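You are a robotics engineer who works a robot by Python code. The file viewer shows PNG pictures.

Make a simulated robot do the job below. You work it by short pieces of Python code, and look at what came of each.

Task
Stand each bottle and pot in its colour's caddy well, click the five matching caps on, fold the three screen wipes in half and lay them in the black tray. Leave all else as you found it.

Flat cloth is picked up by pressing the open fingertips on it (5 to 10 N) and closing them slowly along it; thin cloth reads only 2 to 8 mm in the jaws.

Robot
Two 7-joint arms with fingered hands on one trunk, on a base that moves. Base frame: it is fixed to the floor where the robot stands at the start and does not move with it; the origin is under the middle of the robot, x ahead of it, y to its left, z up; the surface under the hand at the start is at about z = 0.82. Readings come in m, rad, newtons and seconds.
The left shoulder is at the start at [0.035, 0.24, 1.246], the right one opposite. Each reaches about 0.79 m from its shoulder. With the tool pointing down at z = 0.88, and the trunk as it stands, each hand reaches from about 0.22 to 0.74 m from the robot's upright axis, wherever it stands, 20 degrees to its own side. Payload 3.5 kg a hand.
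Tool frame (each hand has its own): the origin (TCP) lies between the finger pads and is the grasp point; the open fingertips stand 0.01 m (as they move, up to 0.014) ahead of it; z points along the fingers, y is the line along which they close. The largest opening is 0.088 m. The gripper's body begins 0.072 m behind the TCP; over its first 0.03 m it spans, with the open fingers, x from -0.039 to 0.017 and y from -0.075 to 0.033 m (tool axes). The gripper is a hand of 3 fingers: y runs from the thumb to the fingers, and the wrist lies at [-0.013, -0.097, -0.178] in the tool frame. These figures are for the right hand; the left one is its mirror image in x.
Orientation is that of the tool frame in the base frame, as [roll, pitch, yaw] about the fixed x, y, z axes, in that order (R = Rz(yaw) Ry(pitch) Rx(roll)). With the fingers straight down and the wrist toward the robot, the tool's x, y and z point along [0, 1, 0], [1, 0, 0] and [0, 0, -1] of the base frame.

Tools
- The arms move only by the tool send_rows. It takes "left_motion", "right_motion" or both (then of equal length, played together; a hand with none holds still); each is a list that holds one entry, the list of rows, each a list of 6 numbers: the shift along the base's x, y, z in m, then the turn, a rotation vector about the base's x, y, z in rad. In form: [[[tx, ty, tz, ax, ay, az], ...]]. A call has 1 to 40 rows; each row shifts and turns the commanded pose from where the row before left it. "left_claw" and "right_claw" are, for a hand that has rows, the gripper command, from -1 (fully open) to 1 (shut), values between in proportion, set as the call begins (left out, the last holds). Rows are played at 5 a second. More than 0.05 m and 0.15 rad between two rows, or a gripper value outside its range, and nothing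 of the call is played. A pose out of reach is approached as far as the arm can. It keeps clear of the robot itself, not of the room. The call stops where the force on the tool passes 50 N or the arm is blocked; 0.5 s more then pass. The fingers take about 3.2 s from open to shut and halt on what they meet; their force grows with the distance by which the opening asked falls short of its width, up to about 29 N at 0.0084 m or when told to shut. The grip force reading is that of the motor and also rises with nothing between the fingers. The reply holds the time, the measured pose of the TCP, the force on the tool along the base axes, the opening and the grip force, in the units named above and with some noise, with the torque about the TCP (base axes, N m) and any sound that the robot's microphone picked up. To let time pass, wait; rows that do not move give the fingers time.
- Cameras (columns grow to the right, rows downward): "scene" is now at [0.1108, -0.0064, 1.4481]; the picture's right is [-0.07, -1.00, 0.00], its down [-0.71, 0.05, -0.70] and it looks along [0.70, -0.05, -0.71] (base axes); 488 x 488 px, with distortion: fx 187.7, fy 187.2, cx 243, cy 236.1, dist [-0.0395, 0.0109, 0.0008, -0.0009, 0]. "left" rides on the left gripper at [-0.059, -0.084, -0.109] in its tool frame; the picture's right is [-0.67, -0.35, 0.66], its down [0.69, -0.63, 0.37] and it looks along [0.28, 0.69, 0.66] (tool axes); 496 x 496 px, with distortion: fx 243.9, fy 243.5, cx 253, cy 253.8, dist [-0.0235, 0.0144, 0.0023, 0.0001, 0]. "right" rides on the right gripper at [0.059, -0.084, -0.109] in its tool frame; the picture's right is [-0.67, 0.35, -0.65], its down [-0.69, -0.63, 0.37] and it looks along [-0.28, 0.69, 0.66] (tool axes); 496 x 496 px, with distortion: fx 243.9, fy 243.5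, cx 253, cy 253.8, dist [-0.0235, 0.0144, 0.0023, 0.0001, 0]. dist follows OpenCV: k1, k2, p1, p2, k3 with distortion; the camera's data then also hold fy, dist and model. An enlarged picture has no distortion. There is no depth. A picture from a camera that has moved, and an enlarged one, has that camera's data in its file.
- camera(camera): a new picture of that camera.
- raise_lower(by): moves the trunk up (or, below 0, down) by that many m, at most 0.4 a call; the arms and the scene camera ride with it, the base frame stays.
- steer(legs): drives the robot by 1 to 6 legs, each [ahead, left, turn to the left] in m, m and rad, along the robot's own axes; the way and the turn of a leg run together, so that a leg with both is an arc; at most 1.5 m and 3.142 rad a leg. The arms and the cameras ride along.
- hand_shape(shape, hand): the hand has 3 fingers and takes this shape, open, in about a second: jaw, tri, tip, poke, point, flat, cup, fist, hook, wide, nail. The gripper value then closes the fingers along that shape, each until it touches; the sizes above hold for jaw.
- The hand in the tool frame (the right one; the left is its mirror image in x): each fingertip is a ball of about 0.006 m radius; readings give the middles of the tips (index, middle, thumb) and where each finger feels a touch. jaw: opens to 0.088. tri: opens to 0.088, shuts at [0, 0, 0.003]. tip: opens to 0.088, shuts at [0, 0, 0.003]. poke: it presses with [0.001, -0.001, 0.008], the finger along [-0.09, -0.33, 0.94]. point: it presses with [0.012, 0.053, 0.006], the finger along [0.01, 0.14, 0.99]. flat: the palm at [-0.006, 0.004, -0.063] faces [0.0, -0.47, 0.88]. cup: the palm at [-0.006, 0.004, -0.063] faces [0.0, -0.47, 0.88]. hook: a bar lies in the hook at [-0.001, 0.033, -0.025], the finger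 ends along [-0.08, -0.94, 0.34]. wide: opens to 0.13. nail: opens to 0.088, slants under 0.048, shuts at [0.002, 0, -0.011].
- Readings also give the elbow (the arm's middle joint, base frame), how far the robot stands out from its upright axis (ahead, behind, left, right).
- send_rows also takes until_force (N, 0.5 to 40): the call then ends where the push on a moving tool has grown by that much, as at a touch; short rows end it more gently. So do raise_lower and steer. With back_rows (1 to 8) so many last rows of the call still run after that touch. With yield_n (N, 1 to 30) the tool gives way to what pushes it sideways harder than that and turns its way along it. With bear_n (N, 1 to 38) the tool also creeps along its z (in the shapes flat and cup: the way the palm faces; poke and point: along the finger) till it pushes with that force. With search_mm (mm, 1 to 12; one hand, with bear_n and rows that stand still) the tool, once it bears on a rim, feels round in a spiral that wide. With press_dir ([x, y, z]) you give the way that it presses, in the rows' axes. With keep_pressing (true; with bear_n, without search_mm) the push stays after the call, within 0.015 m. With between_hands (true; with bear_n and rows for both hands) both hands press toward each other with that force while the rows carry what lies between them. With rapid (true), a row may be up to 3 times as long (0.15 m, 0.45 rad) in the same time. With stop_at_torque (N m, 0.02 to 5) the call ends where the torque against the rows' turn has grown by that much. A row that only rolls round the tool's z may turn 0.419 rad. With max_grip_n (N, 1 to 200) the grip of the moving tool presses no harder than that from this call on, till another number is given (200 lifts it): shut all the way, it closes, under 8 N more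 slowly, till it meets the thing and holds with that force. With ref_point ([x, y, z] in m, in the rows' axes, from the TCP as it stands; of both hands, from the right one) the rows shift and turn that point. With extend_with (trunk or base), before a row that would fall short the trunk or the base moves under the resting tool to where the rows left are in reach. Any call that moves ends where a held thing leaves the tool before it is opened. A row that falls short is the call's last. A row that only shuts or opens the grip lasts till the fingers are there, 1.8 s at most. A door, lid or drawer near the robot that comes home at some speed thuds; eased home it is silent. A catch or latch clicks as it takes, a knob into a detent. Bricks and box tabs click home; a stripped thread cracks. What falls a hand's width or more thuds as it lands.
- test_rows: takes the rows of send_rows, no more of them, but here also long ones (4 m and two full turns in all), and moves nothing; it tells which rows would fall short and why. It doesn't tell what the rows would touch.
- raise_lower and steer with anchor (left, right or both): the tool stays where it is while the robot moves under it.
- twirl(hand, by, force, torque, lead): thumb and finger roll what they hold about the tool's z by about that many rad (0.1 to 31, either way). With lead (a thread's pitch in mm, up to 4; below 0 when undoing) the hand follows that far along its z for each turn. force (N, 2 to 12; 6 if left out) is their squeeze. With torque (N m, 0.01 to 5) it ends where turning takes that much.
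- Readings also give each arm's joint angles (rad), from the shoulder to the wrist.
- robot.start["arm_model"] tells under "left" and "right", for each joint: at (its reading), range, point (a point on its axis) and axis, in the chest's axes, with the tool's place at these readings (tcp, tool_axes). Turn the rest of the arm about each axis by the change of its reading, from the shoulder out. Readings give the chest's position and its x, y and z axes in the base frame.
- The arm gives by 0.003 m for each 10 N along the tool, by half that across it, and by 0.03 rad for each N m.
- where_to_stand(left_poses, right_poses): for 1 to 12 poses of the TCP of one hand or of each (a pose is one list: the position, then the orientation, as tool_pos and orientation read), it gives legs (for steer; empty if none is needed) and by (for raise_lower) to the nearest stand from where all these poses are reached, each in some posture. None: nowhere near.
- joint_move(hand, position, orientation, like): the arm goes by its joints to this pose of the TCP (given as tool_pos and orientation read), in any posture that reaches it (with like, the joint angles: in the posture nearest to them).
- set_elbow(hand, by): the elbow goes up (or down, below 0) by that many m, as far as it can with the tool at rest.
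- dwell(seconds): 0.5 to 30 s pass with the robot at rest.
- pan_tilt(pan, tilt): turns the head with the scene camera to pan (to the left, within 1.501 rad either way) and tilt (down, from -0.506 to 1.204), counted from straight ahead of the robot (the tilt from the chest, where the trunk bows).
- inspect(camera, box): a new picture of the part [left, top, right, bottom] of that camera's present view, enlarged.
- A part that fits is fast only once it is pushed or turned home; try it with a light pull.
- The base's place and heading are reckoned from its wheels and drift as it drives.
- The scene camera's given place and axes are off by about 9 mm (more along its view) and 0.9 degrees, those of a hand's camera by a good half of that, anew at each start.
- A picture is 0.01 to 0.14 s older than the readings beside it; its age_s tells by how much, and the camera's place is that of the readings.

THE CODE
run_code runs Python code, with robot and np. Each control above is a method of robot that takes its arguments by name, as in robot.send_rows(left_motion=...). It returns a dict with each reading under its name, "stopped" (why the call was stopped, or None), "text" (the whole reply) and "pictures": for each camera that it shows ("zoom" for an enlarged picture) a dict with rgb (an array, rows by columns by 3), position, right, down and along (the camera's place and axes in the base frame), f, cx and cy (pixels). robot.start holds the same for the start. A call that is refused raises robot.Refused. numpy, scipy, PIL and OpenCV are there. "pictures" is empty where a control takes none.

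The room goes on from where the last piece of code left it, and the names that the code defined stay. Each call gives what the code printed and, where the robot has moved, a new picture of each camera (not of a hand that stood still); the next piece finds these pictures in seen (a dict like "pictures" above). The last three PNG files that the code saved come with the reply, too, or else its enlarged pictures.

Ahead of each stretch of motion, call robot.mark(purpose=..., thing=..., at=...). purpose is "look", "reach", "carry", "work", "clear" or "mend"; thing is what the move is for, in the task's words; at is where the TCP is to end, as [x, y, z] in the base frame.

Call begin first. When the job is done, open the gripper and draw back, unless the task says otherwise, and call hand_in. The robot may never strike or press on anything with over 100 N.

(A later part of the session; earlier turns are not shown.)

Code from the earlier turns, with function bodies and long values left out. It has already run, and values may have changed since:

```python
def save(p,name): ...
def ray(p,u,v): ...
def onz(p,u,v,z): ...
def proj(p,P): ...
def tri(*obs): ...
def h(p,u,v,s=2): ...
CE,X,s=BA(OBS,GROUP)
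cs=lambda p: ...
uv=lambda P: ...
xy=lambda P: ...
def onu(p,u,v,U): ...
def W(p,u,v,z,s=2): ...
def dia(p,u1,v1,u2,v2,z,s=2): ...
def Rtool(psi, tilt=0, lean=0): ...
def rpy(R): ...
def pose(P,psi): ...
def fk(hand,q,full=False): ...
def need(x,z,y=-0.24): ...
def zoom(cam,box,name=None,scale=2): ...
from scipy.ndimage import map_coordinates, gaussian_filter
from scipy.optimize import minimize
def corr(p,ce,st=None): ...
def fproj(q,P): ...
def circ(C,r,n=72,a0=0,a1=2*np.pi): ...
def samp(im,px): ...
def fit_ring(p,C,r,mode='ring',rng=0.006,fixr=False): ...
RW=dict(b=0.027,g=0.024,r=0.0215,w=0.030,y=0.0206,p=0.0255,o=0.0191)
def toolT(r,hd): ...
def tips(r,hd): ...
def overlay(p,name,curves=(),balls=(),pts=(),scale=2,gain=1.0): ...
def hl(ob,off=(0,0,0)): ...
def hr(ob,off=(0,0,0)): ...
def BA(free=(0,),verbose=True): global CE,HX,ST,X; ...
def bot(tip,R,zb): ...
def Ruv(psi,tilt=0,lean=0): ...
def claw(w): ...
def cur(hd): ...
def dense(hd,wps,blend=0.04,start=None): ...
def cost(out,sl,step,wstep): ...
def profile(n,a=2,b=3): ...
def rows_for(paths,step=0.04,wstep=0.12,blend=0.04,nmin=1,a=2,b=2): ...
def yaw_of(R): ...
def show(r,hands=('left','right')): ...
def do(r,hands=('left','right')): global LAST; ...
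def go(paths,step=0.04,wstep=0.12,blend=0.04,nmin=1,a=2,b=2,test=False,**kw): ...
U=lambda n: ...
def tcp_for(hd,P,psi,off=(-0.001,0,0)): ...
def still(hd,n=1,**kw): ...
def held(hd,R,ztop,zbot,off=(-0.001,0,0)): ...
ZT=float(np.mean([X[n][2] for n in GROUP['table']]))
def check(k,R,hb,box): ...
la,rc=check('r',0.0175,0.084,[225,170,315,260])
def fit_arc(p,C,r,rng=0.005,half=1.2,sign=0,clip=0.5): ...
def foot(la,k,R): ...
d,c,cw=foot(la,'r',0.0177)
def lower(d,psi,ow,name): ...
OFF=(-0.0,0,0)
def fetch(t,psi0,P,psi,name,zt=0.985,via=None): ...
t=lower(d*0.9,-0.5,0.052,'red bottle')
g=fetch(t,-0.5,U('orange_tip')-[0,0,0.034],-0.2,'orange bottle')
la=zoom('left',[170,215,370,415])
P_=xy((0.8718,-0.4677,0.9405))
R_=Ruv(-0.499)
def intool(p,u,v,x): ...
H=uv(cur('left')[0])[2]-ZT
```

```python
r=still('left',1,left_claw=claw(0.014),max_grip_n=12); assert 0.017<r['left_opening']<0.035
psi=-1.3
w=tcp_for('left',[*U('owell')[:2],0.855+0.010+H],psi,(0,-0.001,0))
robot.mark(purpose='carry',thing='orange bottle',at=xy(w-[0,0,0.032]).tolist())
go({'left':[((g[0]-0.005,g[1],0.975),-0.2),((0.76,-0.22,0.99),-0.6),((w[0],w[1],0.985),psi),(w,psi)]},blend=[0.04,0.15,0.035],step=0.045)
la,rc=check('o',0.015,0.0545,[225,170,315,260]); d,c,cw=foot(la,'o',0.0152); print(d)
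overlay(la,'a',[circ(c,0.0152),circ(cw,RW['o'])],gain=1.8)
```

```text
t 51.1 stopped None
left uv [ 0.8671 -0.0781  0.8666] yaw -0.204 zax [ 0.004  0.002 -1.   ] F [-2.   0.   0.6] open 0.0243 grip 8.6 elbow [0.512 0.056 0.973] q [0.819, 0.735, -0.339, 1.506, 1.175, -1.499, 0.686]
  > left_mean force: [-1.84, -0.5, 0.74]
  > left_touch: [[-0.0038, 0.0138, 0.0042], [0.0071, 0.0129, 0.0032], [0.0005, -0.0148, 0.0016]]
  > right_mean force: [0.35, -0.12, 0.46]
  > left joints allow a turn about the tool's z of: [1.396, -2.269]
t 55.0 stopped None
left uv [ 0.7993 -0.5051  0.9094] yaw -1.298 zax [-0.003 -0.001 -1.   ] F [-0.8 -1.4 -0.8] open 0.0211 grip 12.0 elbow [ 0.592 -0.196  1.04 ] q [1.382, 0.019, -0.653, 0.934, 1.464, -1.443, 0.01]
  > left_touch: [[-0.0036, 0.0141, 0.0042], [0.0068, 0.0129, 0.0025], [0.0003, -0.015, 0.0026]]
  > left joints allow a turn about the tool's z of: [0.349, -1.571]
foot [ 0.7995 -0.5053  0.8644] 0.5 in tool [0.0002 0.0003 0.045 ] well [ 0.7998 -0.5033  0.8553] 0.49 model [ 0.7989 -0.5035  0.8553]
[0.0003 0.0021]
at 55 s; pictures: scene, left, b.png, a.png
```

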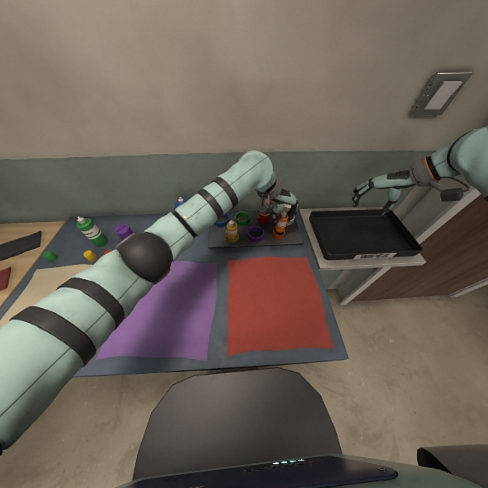

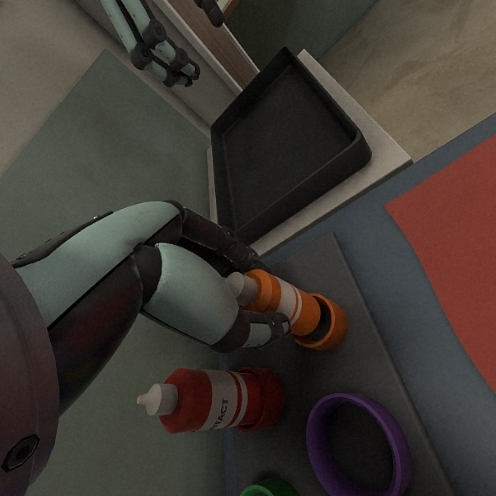

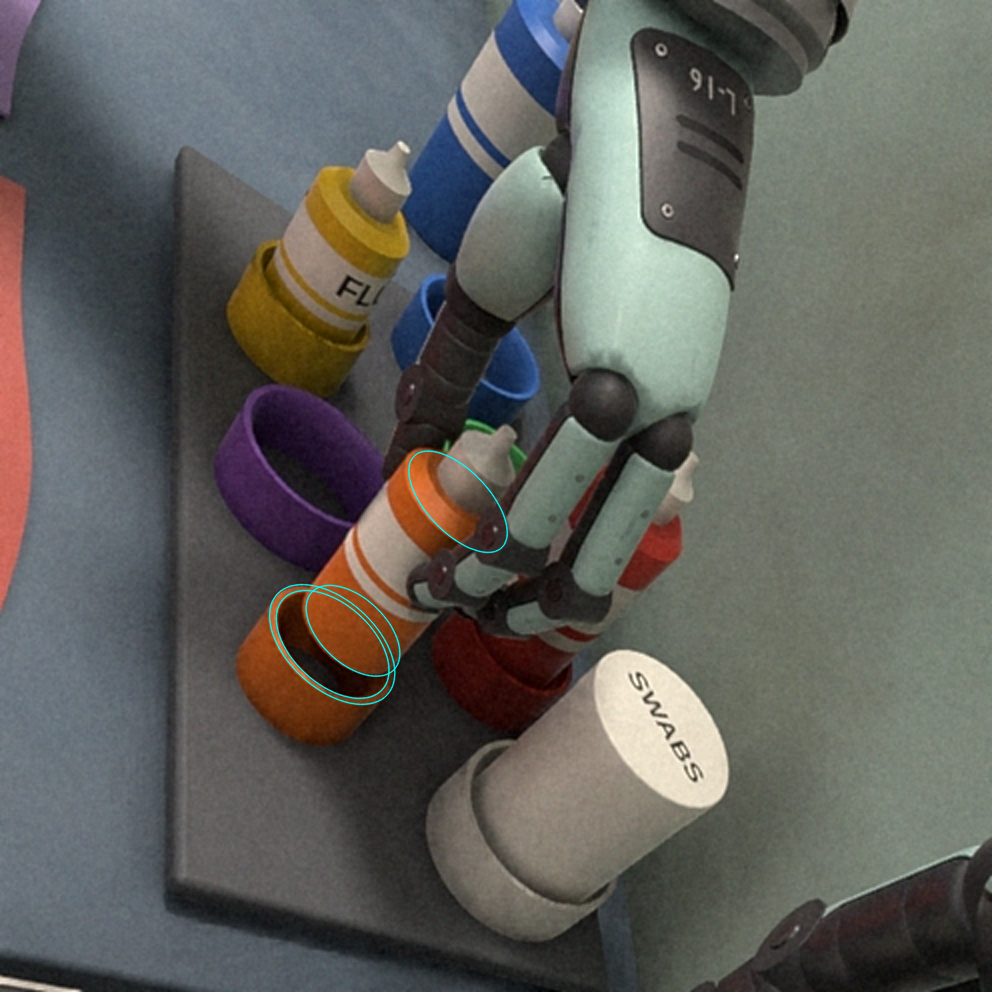

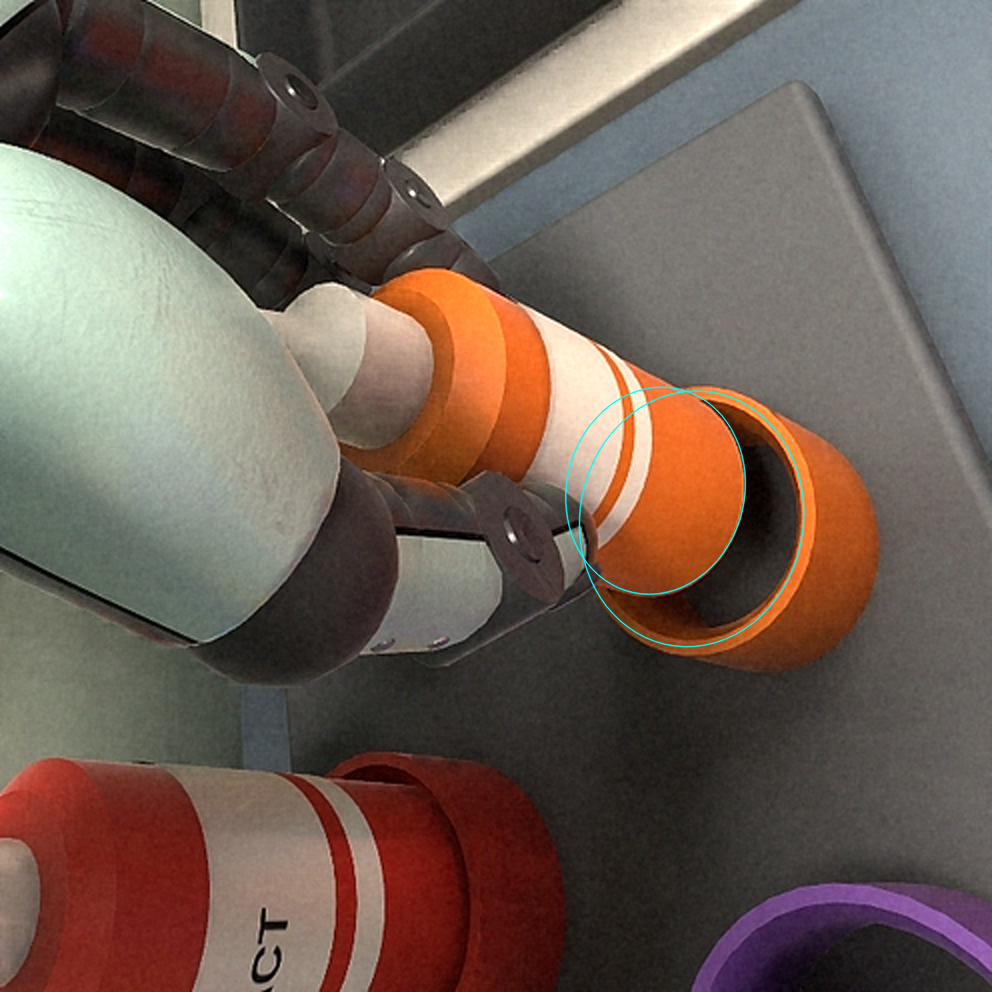

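```python
t=lower(d*0.9,-1.3,0.062,'orange bottle')
g=fetch(t,-1.3,U('paste_top')-[0,0,0.007],0.0,'paste pot',zt=0.97,via=((0.78,-0.24,0.985),-0.6))
la=zoom('left',[170,215,370,415]); overlay(la,'a',[circ(X['paste_top'],0.0218),circ([*X['paste_top'][:2],ZT],0.0218)],gain=1.6)
sb=zoom('scene',[210,175,310,275],'b')
```

```text
t 57.1 stopped stopped in row 8 (left hand): the force on the tool changed by as much as was asked; the commanded pose now lies on the row's line, as far along as the tool got
left uv [ 0.7997 -0.5037  0.8786] yaw -1.298 zax [-0.003 -0.001 -1.   ] F [-3.  -0.8  1.3] open 0.0211 grip 12.0 elbow [ 0.587 -0.197  1.026] q [1.339, 0.002, -0.665, 0.899, 1.424, -1.379, -0.054]
  > left_touch: [[-0.0046, 0.0146, 0.004], [0.0066, 0.0133, 0.0034], [0.0003, -0.0148, 0.0027]]
  > left joints allow a turn about the tool's z of: [0.349, -1.571]
  > stopped in row 8 (left hand): the force on the tool changed by as much as was asked; the commanded pose now lies on the row's line, as far along as the tool got
bottom z 0.833604664799908
t 58.6 stopped None
left uv [ 0.7997 -0.5037  0.8784] yaw -1.298 zax [-0.003 -0.001 -1.   ] F [-3.1 -0.6  0.7] open 0.0636 grip 0.1 elbow [ 0.587 -0.197  1.026] q [1.339, 0.002, -0.667, 0.899, 1.424, -1.379, -0.054]
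  > left_mean force: [-2.91, -1.31, 0.95]
  > right_mean force: [1.72, 0.27, -0.03]
  > left joints allow a turn about the tool's z of: [0.349, -1.571]
t 62.8 stopped None
left uv [0.8316 0.0024 0.8598] yaw -0.007 zax [ 0.002  0.003 -1.   ] F [-2.6 -1.4  0.3] open 0.0638 grip 0.0 elbow [0.465 0.113 0.994] q [0.679, 0.962, -0.354, 1.621, 1.192, -1.412, 0.864]
  > left joints allow a turn about the tool's z of: [1.745, -1.745]
at 63 s; pictures: scene, left, a.png, b.png
```

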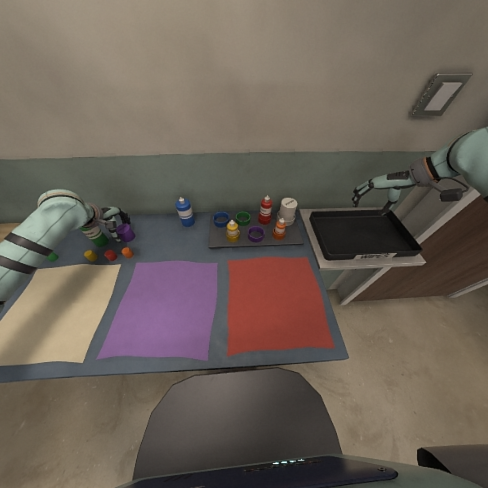

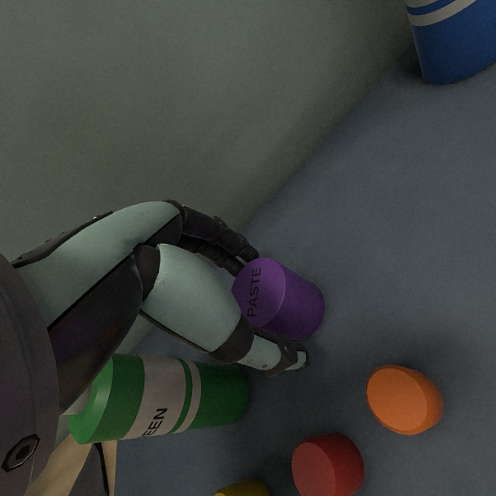

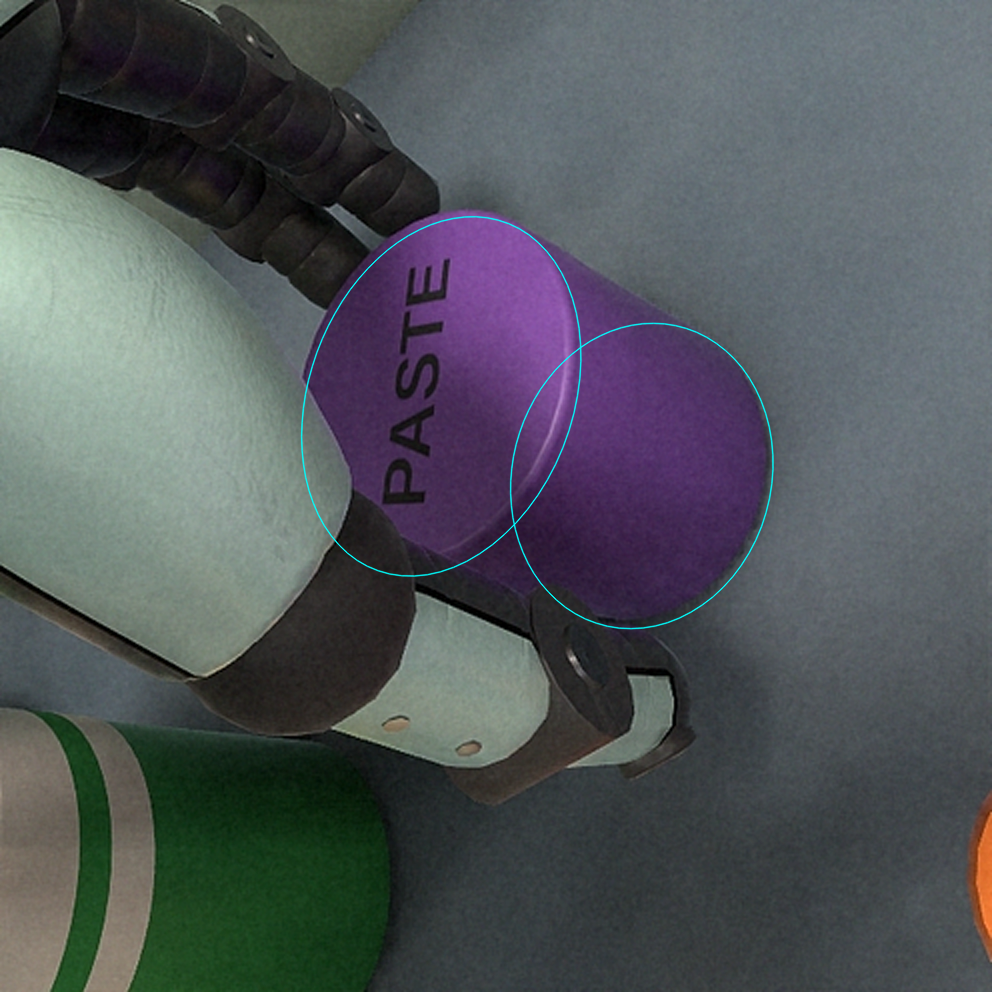

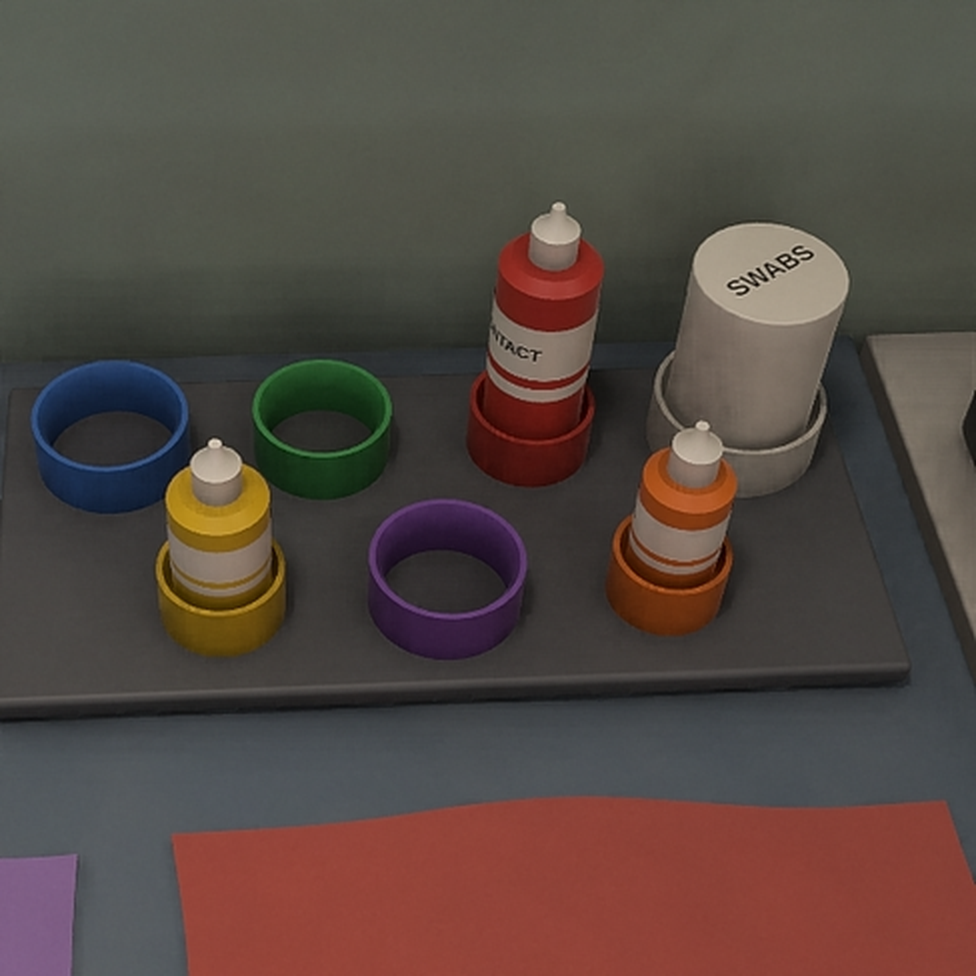

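```python
def carry(k,R,hb,psi,name,wp,blend,gr):
    global H,la,rc
    r=still('left',1,left_claw=claw(2*R-0.018),max_grip_n=12); assert 2*R-0.014<r['left_opening']<2*R+0.002
    H=uv(cur('left')[0])[2]-ZT
    w=tcp_for('left',[*U(k+'well')[:2],0.855+0.010+H],psi,OFF)
    robot.mark(purpose='carry',thing=name,at=xy(w-[0,0,0.032]).tolist())
    go({'left':wp(w)+[(w,psi)]},blend=blend,step=0.045,b=3)
    la,rc=check(k,R,hb,[225,170,315,260]); d,c,cw=foot(la,k,R); print(d)
    overlay(la,'a',[circ(c,R),circ(cw,RW[k])],gain=1.8); return d
d=carry('p',0.0218,0.0447,0.1,'paste pot',lambda w:[((g[0]-0.005,g[1]-0.005,0.975),0.0),((w[0],w[1],0.98),0.1)],[0.06,0.035],g)
```

```text
t 65.0 stopped None
left uv [0.8316 0.0024 0.8598] yaw -0.007 zax [ 0.002  0.003 -1.   ] F [-2.7 -1.4  0.1] open 0.0353 grip 11.6 elbow [0.465 0.113 0.994] q [0.679, 0.96, -0.354, 1.621, 1.192, -1.41, 0.864]
  > left_mean force: [-2.33, -1.75, 0.22]
  > left_touch: [[-0.005, 0.0189, 0.0032], [0.0081, 0.0177, 0.0027], [-0.0007, -0.0229, 0.002]]
  > right_mean force: [0.22, 0.65, -0.21]
  > left joints allow a turn about the tool's z of: [1.745, -1.745]
t 69.0 stopped None
left uv [ 0.8    -0.4286  0.9023] yaw 0.101 zax [-0.002  0.003 -1.   ] F [-1.8 -1.5 -0.7] open 0.035 grip 11.9 elbow [ 0.602 -0.157  1.04 ] q [1.382, 0.171, -0.997, 1.349, 1.154, -2.004, 1.995]
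  > left_touch: [[-0.004, 0.0183, 0.0033], [0.0076, 0.0184, 0.003], [0.0, -0.0238, 0.0022]]
  > left joints allow a turn about the tool's z of: [2.094, -0.873]
foot [ 0.7983 -0.4289  0.8645] 0.49 in tool [-0.0003 -0.0017  0.0378] well [ 0.8005 -0.4277  0.8552] 0.35 model [ 0.8    -0.4275  0.8552]
[0.0022 0.0012]
at 69 s; pictures: scene, left, b.png, a.png
```

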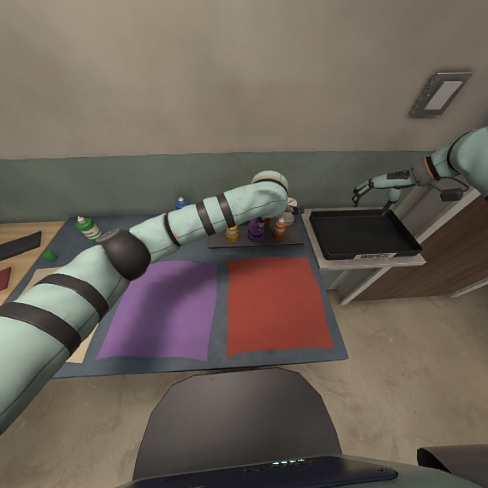

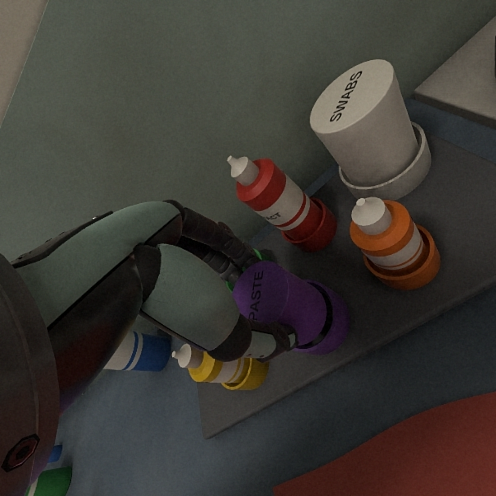

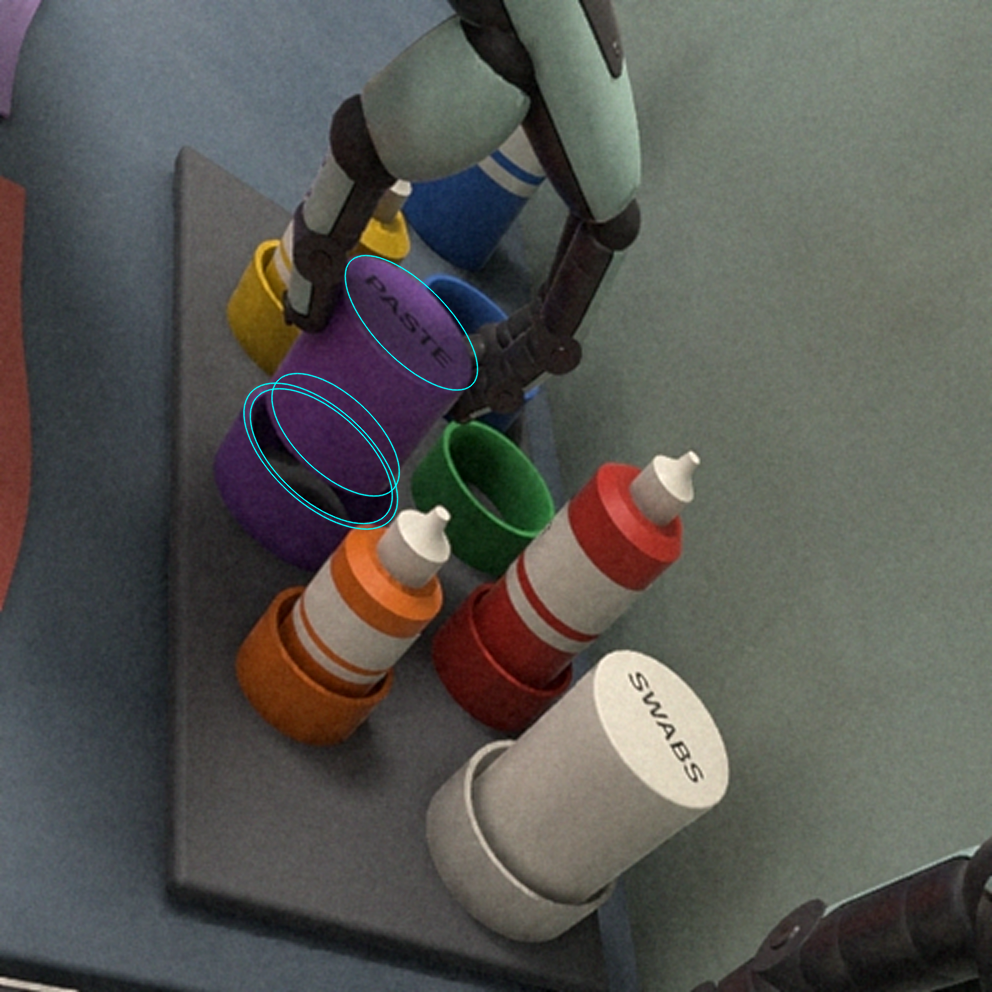

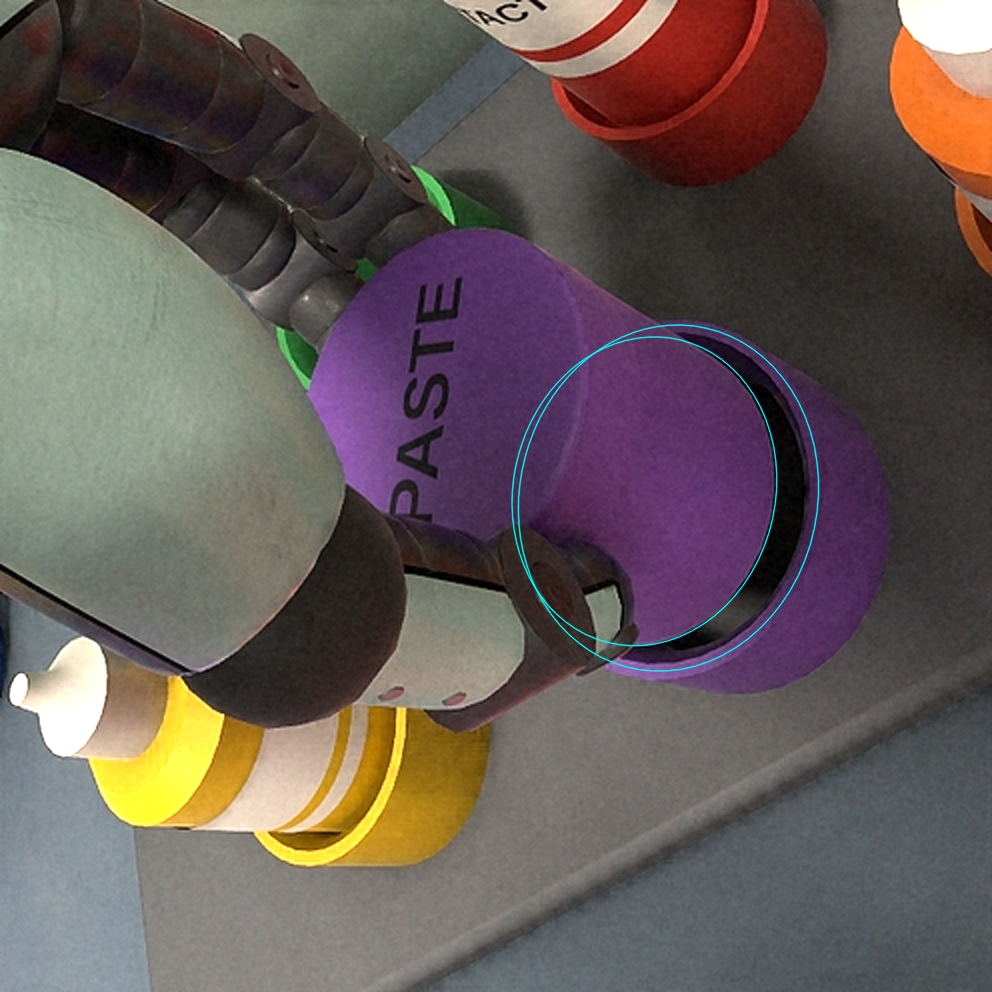

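```python
t=lower(d*0.85,0.1,0.060,'paste pot')
g=fetch(t,0.1,U('green_tip')-[0,0,0.033],0.1,'green bottle',zt=0.985)
la=zoom('left',[170,215,370,415]); overlay(la,'a',bot(X['green_tip'],0.02,ZT),gain=1.6)
sb=zoom('scene',[210,175,310,275],'b')
```

```text
t 71.3 stopped stopped in row 8 (left hand): the force on the tool changed by as much as was asked; the commanded pose now lies on the row's line, as far along as the tool got
left uv [ 0.8018 -0.4268  0.8714] yaw 0.101 zax [-0.001 -0.003 -1.   ] F [-0.6 -0.9  0.1] open 0.0352 grip 12.1 elbow [ 0.597 -0.155  1.026] q [1.337, 0.166, -1.033, 1.319, 1.075, -1.909, 1.962]
  > left_touch: [[-0.0034, 0.0188, 0.003], [0.0078, 0.0182, 0.003], [-0.0001, -0.0231, 0.002]]
  > left joints allow a turn about the tool's z of: [2.094, -0.873]
  > stopped in row 8 (left hand): the force on the tool changed by as much as was asked; the commanded pose now lies on the row's line, as far along as the tool got
bottom z 0.8336046647999079
t 72.6 stopped None
left uv [ 0.8018 -0.4268  0.871 ] yaw 0.101 zax [-0.003 -0.003 -1.   ] F [-0.6 -0.9 -0.5] open 0.0599 grip 0.1 elbow [ 0.597 -0.155  1.026] q [1.337, 0.166, -1.033, 1.319, 1.075, -1.909, 1.962]
  > left_mean force: [-0.47, -0.92, -0.11]
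  > right_mean force: [0.03, 0.55, -0.85]
  > left joints allow a turn about the tool's z of: [2.094, -0.873]
t 77.4 stopped None
left uv [0.8157 0.0838 0.907 ] yaw 0.101 zax [ 0.004  0.    -1.   ] F [-2.1 -1.4  0.3] open 0.06 grip 0.0 elbow [0.441 0.139 1.014] q [0.606, 1.066, -0.15, 1.604, 1.323, -1.503, 0.822]
  > left joints allow a turn about the tool's z of: [1.571, -1.396]
at 77 s; pictures: scene, left, a.png, b.png
```

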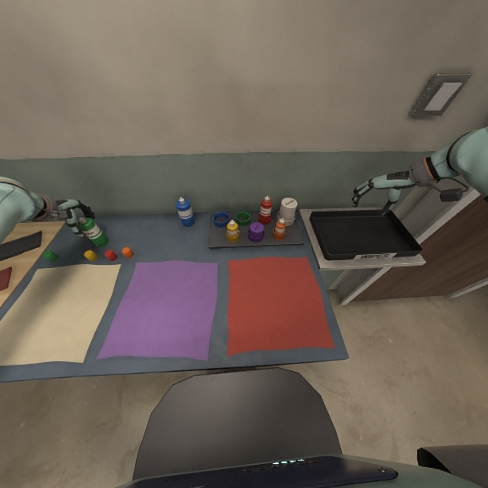

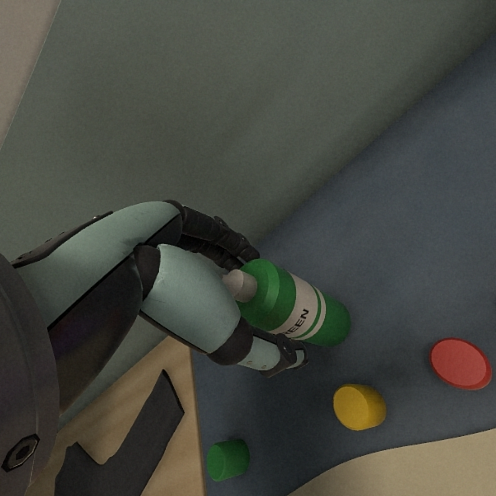

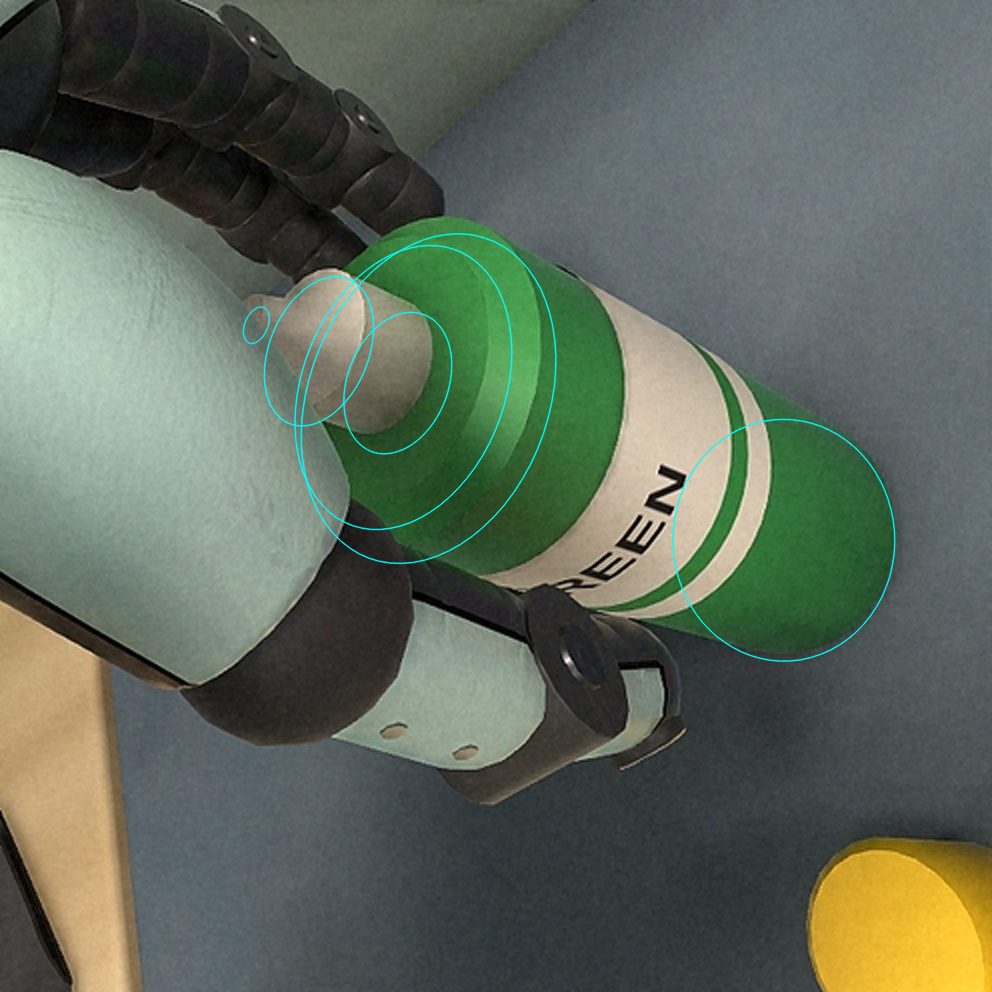

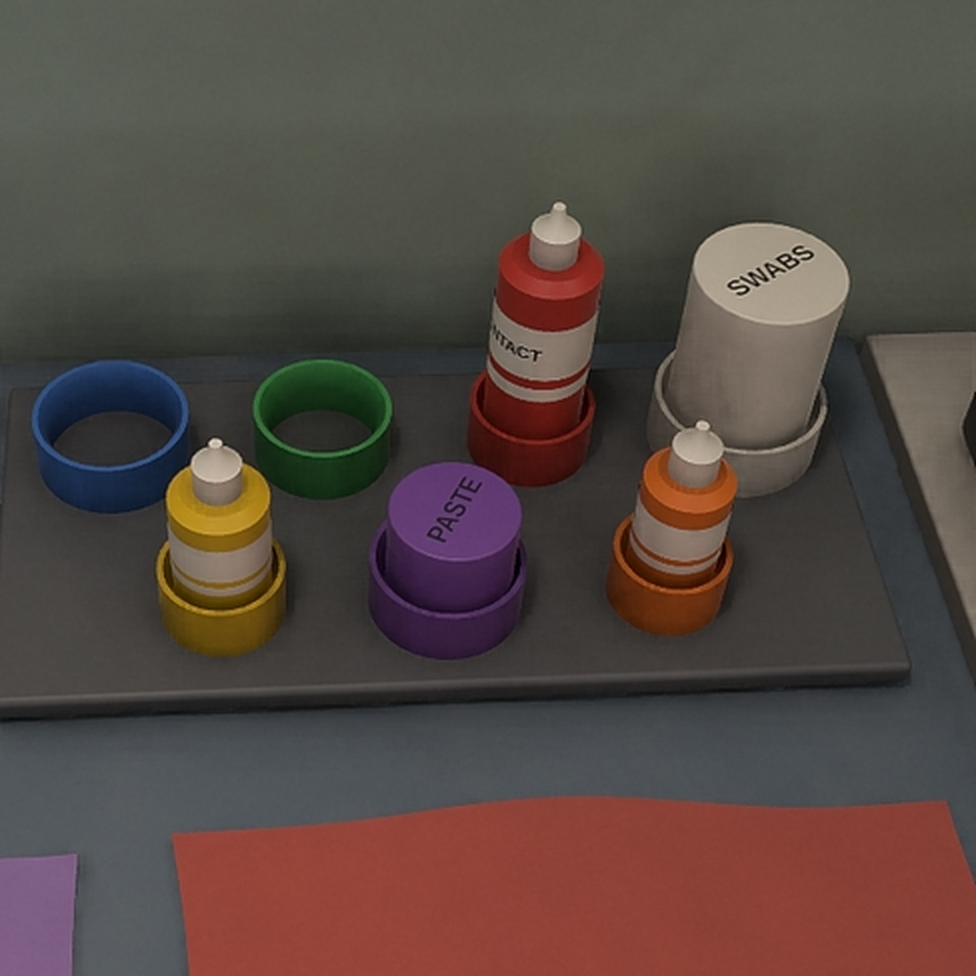

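```python
OFF=(0,-0.001,0)
d=carry('g',0.0202,0.094,-0.4,'green bottle',lambda w:[((g[0],g[1]-0.03,1.03),0.05),((0.82,-0.2,1.04),-0.2),((w[0],w[1],1.03),-0.4)],[0.07,0.1,0.03],g)
```

```text
t 78.9 stopped None
left uv [0.8157 0.0838 0.907 ] yaw 0.100 zax [ 0.004  0.    -1.   ] F [-2.  -1.   0.1] open 0.0315 grip 12.3 elbow [0.441 0.139 1.014] q [0.606, 1.066, -0.15, 1.604, 1.323, -1.503, 0.822]
  > left_mean force: [-1.75, -1.49, 0.3]
  > left_touch: [[-0.0052, 0.0189, 0.0045], [0.007, 0.0183, 0.0023], [0.0003, -0.0198, 0.0027]]
  > right_mean force: [1.74, 0.1, 0.42]
  > left joints allow a turn about the tool's z of: [1.571, -1.396]
t 83.4 stopped None
left uv [ 0.8746 -0.3916  0.9504] yaw -0.398 zax [ 0.003 -0.001 -1.   ] F [ 0.7 -0.3 -1.6] open 0.031 grip 12.1 elbow [ 0.611 -0.124  1.058] q [1.393, 0.281, -0.763, 1.19, 1.169, -1.581, 1.04]
  > left_touch: [[-0.0048, 0.0178, 0.0043], [0.0071, 0.0173, 0.0033], [0.0007, -0.0203, 0.0033]]
  > left joints allow a turn about the tool's z of: [1.047, -1.222]
foot [ 0.875  -0.3908  0.8654] 0.5 in tool [ 0.0009 -0.0003  0.085 ] well [ 0.8736 -0.3899  0.8555] 0.43 model [ 0.8735 -0.3908  0.8555]
[-0.0015  0.0009]
at 83 s; pictures: scene, left, b.png, a.png
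```

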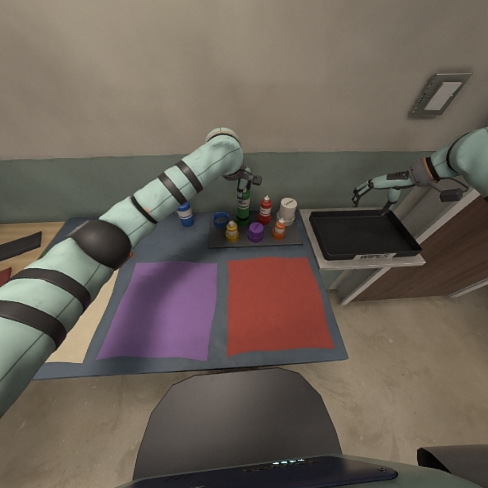

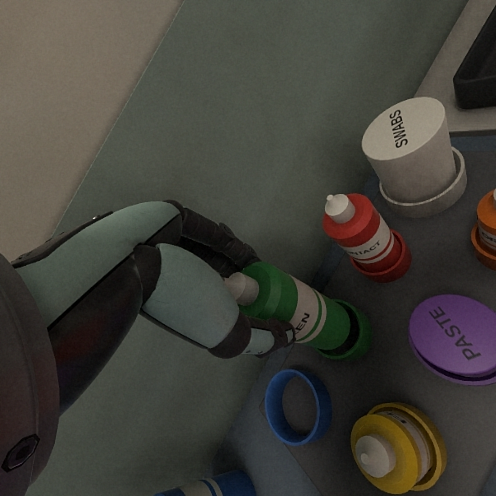

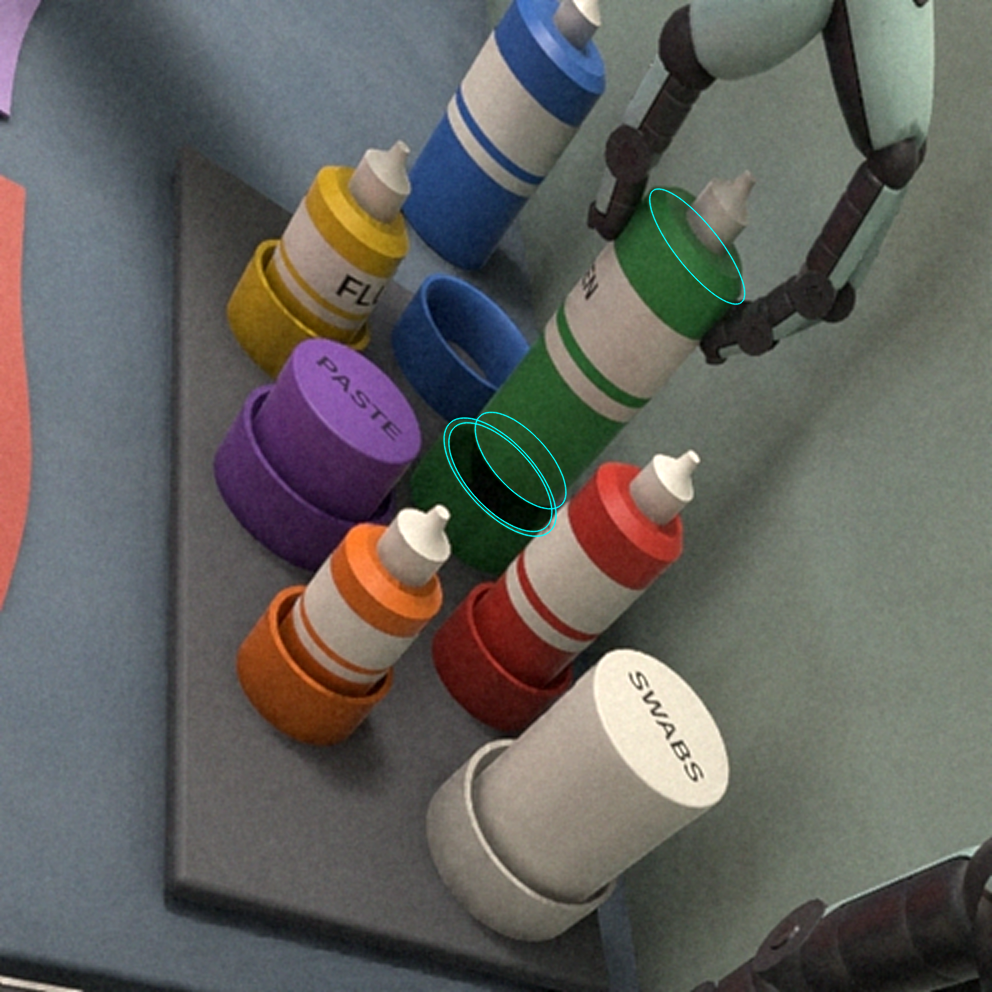

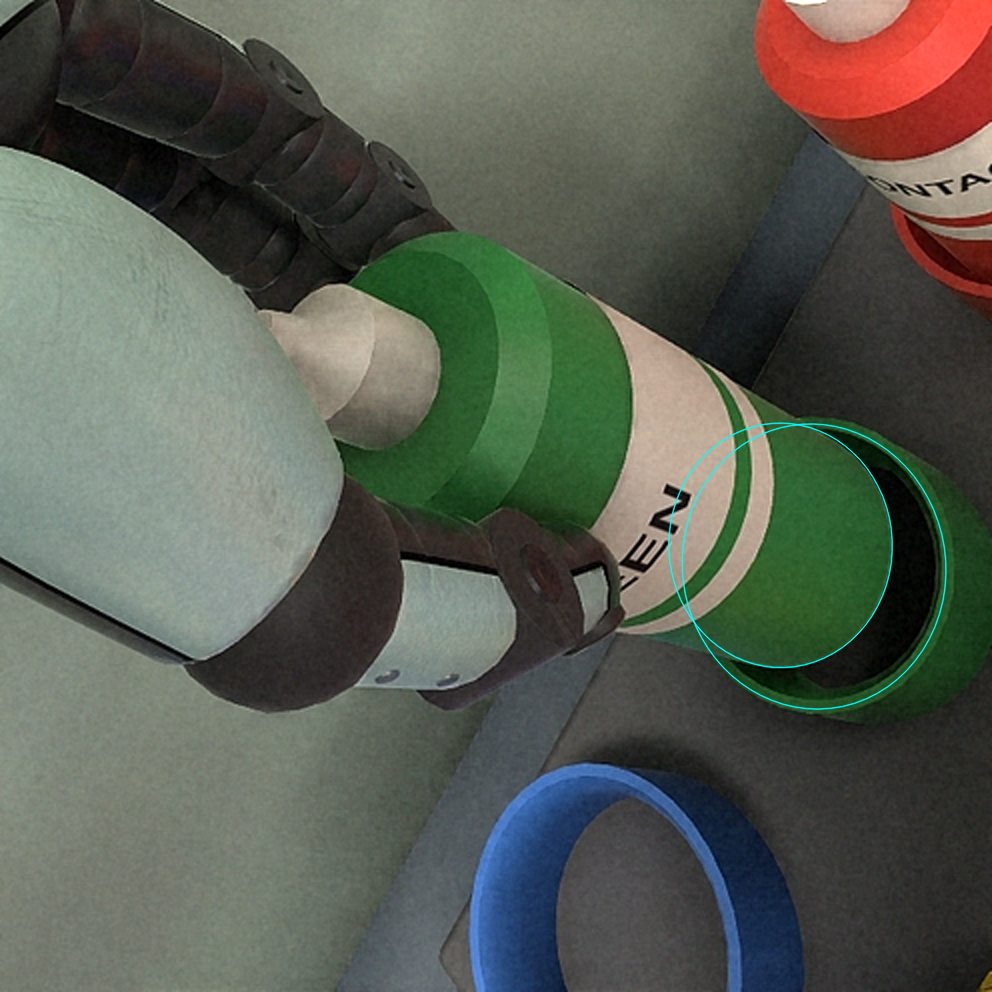

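```python
t=lower(d*0.8,-0.4,0.060,'green bottle')
g=fetch(t,-0.4,U('blue_tip')-[0,0,0.032],-1.1,'blue bottle',zt=0.995,via=((0.865,-0.29,0.995),-0.85))
la=zoom('left',[170,215,370,415]); overlay(la,'a',bot(X['blue_tip'],0.0228,ZT),gain=1.6)
rc=zoom('right',[150,0,300,200],'b')
```

```text
t 85.8 stopped stopped in row 9 (left hand): the force on the tool changed by as much as was asked; the commanded pose now lies on the row's line, as far along as the tool got
left uv [ 0.8733 -0.3907  0.9187] yaw -0.398 zax [-0.007  0.001 -1.   ] F [-0.4 -1.4  0.9] open 0.0308 grip 11.7 elbow [ 0.606 -0.123  1.043] q [1.344, 0.269, -0.784, 1.175, 1.121, -1.518, 1.016]
  > left_touch: [[-0.0055, 0.0179, 0.0041], [0.0079, 0.0177, 0.0031], [-0.0008, -0.0201, 0.0031]]
  > left joints allow a turn about the tool's z of: [1.047, -1.222]
  > stopped in row 9 (left hand): the force on the tool changed by as much as was asked; the commanded pose now lies on the row's line, as far along as the tool got
bottom z 0.8337046647999079
t 87.2 stopped None
left uv [ 0.8732 -0.3906  0.9186] yaw -0.398 zax [-0.007  0.001 -1.   ] F [-1.2 -1.3  0.4] open 0.0621 grip 0.0 elbow [ 0.606 -0.123  1.043] q [1.344, 0.269, -0.784, 1.175, 1.121, -1.52, 1.016]
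  > left_mean force: [-0.76, -1.3, 0.86]
  > right_mean force: [0.84, 0.83, -0.18]
  > left joints allow a turn about the tool's z of: [1.047, -1.222]
t 90.2 stopped None
left uv [ 0.8907 -0.1952  0.9033] yaw -1.103 zax [ 0.002 -0.003 -1.   ] F [-1.7 -0.   1.6] open 0.0621 grip 0.0 elbow [ 0.585 -0.019  1.027] q [1.162, 0.555, -0.431, 1.04, 1.735, -1.602, -0.246]
  > left joints allow a turn about the tool's z of: [0.524, -2.618]
at 90 s; pictures: scene, left, a.png, b.png
```

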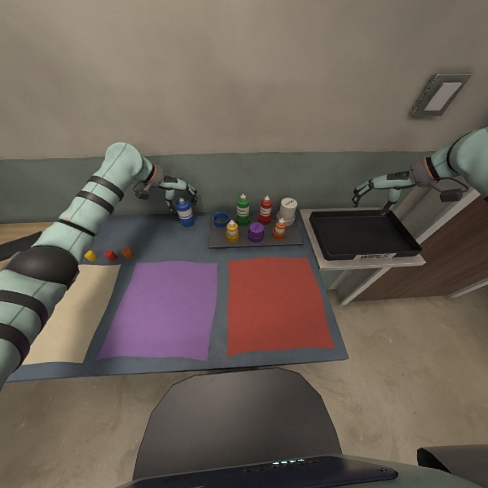

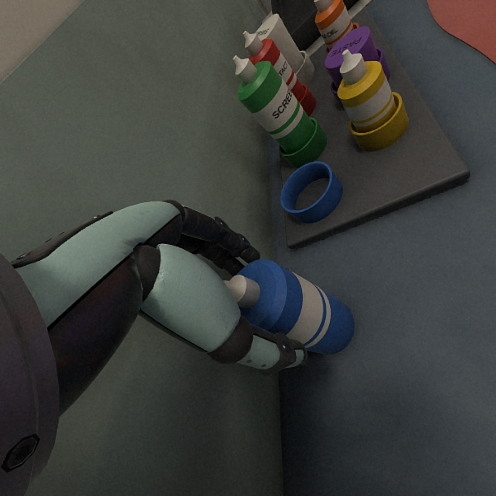

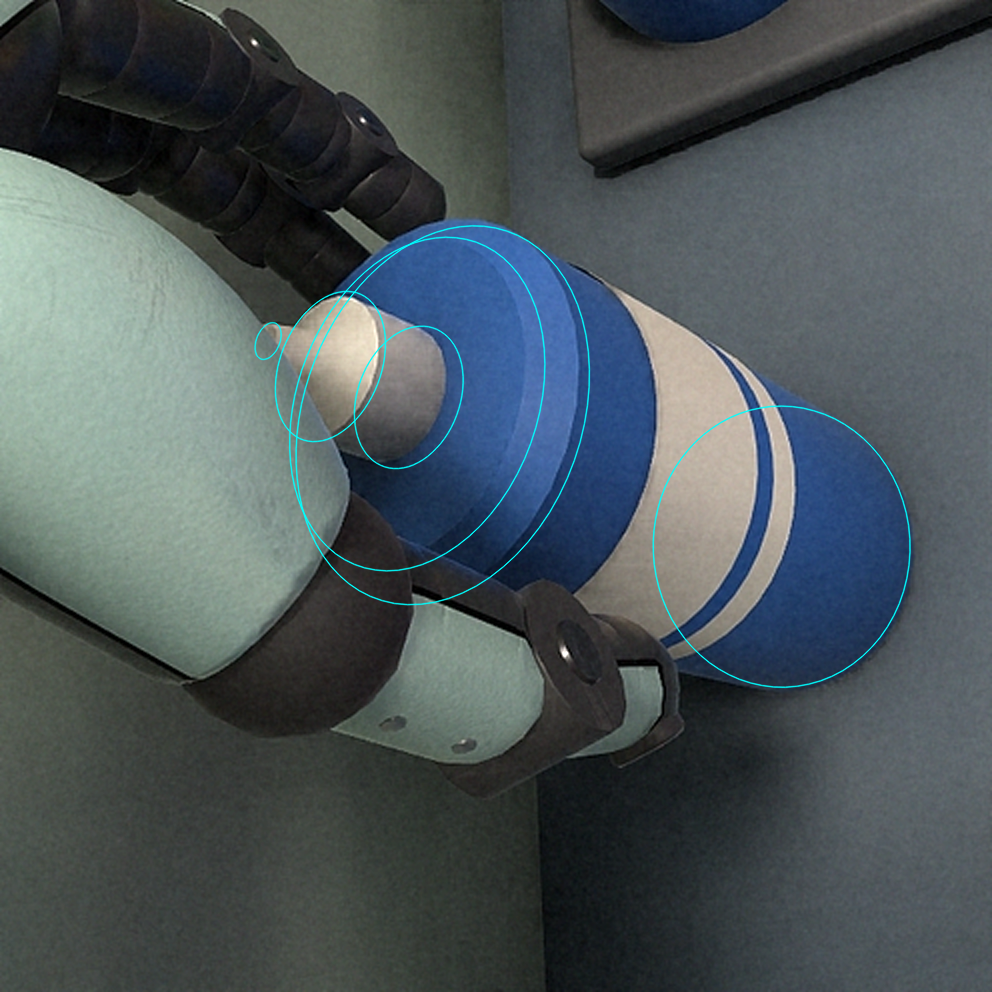

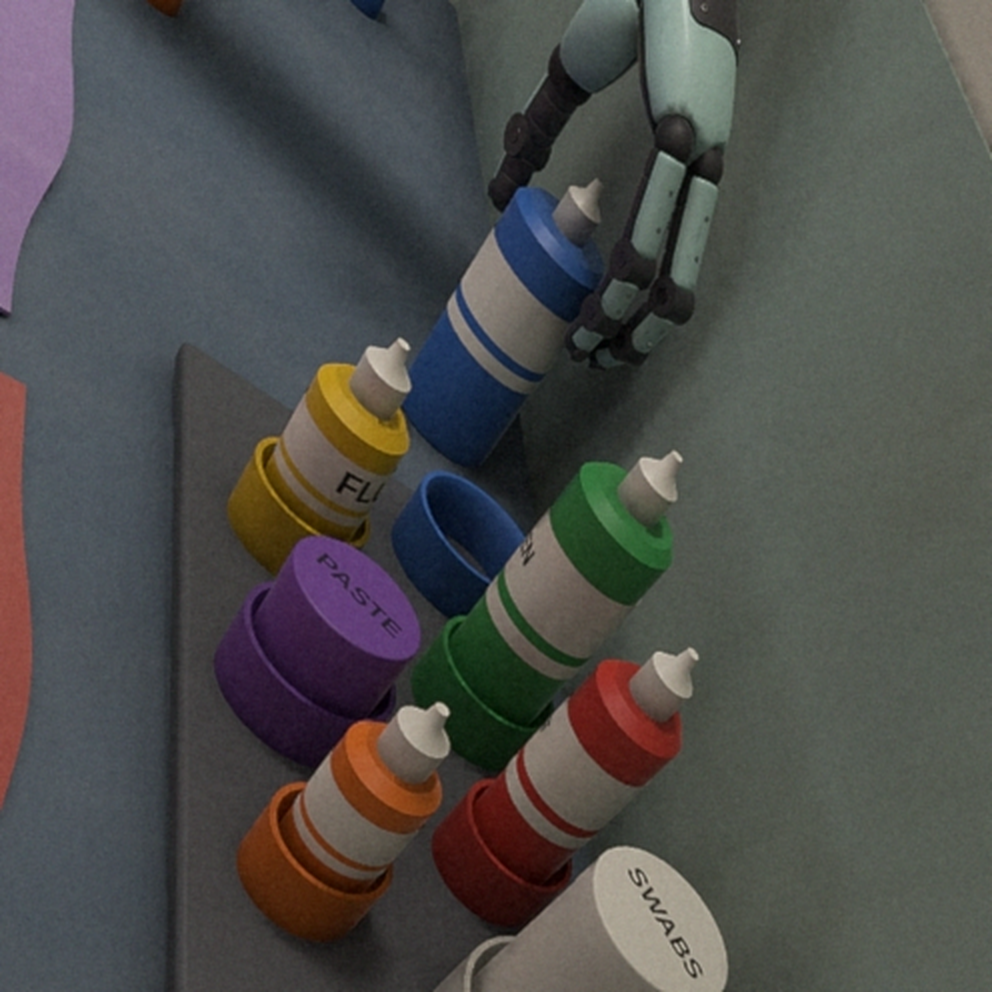

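```python
d=carry('b',0.023,0.089,-0.45,'blue bottle',lambda w:[((g[0]-0.008,g[1],0.97),-1.0),((w[0],w[1],0.97),-0.45)],[0.03,0.02],g)
```

```text
t 91.4 stopped None
left uv [ 0.8908 -0.1951  0.9031] yaw -1.103 zax [ 0.002 -0.003 -1.   ] F [-1.6  0.1  1.7] open 0.0382 grip 12.6 elbow [ 0.585 -0.019  1.027] q [1.161, 0.555, -0.433, 1.042, 1.733, -1.602, -0.246]
  > left_mean force: [-1.66, -0.25, 1.72]
  > left_touch: [[-0.0033, 0.021, 0.0031], [0.0082, 0.0199, 0.0033], [-0.0001, -0.0226, 0.0025]]
  > right_mean force: [1.81, 0.87, 0.94]
  > left joints allow a turn about the tool's z of: [0.524, -2.618]
t 93.9 stopped None
left uv [ 0.8746 -0.3155  0.9466] yaw -0.450 zax [-0.001  0.006 -1.   ] F [-1.5  0.7 -0.7] open 0.0376 grip 12.2 elbow [ 0.601 -0.062  1.042] q [1.276, 0.456, -0.691, 1.36, 1.258, -1.602, 0.915]
  > left_touch: [[-0.0047, 0.0214, 0.0031], [0.0083, 0.0203, 0.0029], [0.0, -0.0236, 0.0022]]
  > left joints allow a turn about the tool's z of: [1.222, -1.571]
foot [ 0.8725 -0.3153  0.8655] 0.5 in tool [-0.0011 -0.0017  0.0811] well [ 0.8743 -0.3139  0.8551] 0.42 model [ 0.8747 -0.3148  0.8551]
[0.0018 0.0014]
at 94 s; pictures: scene, left, b.png, a.png
```

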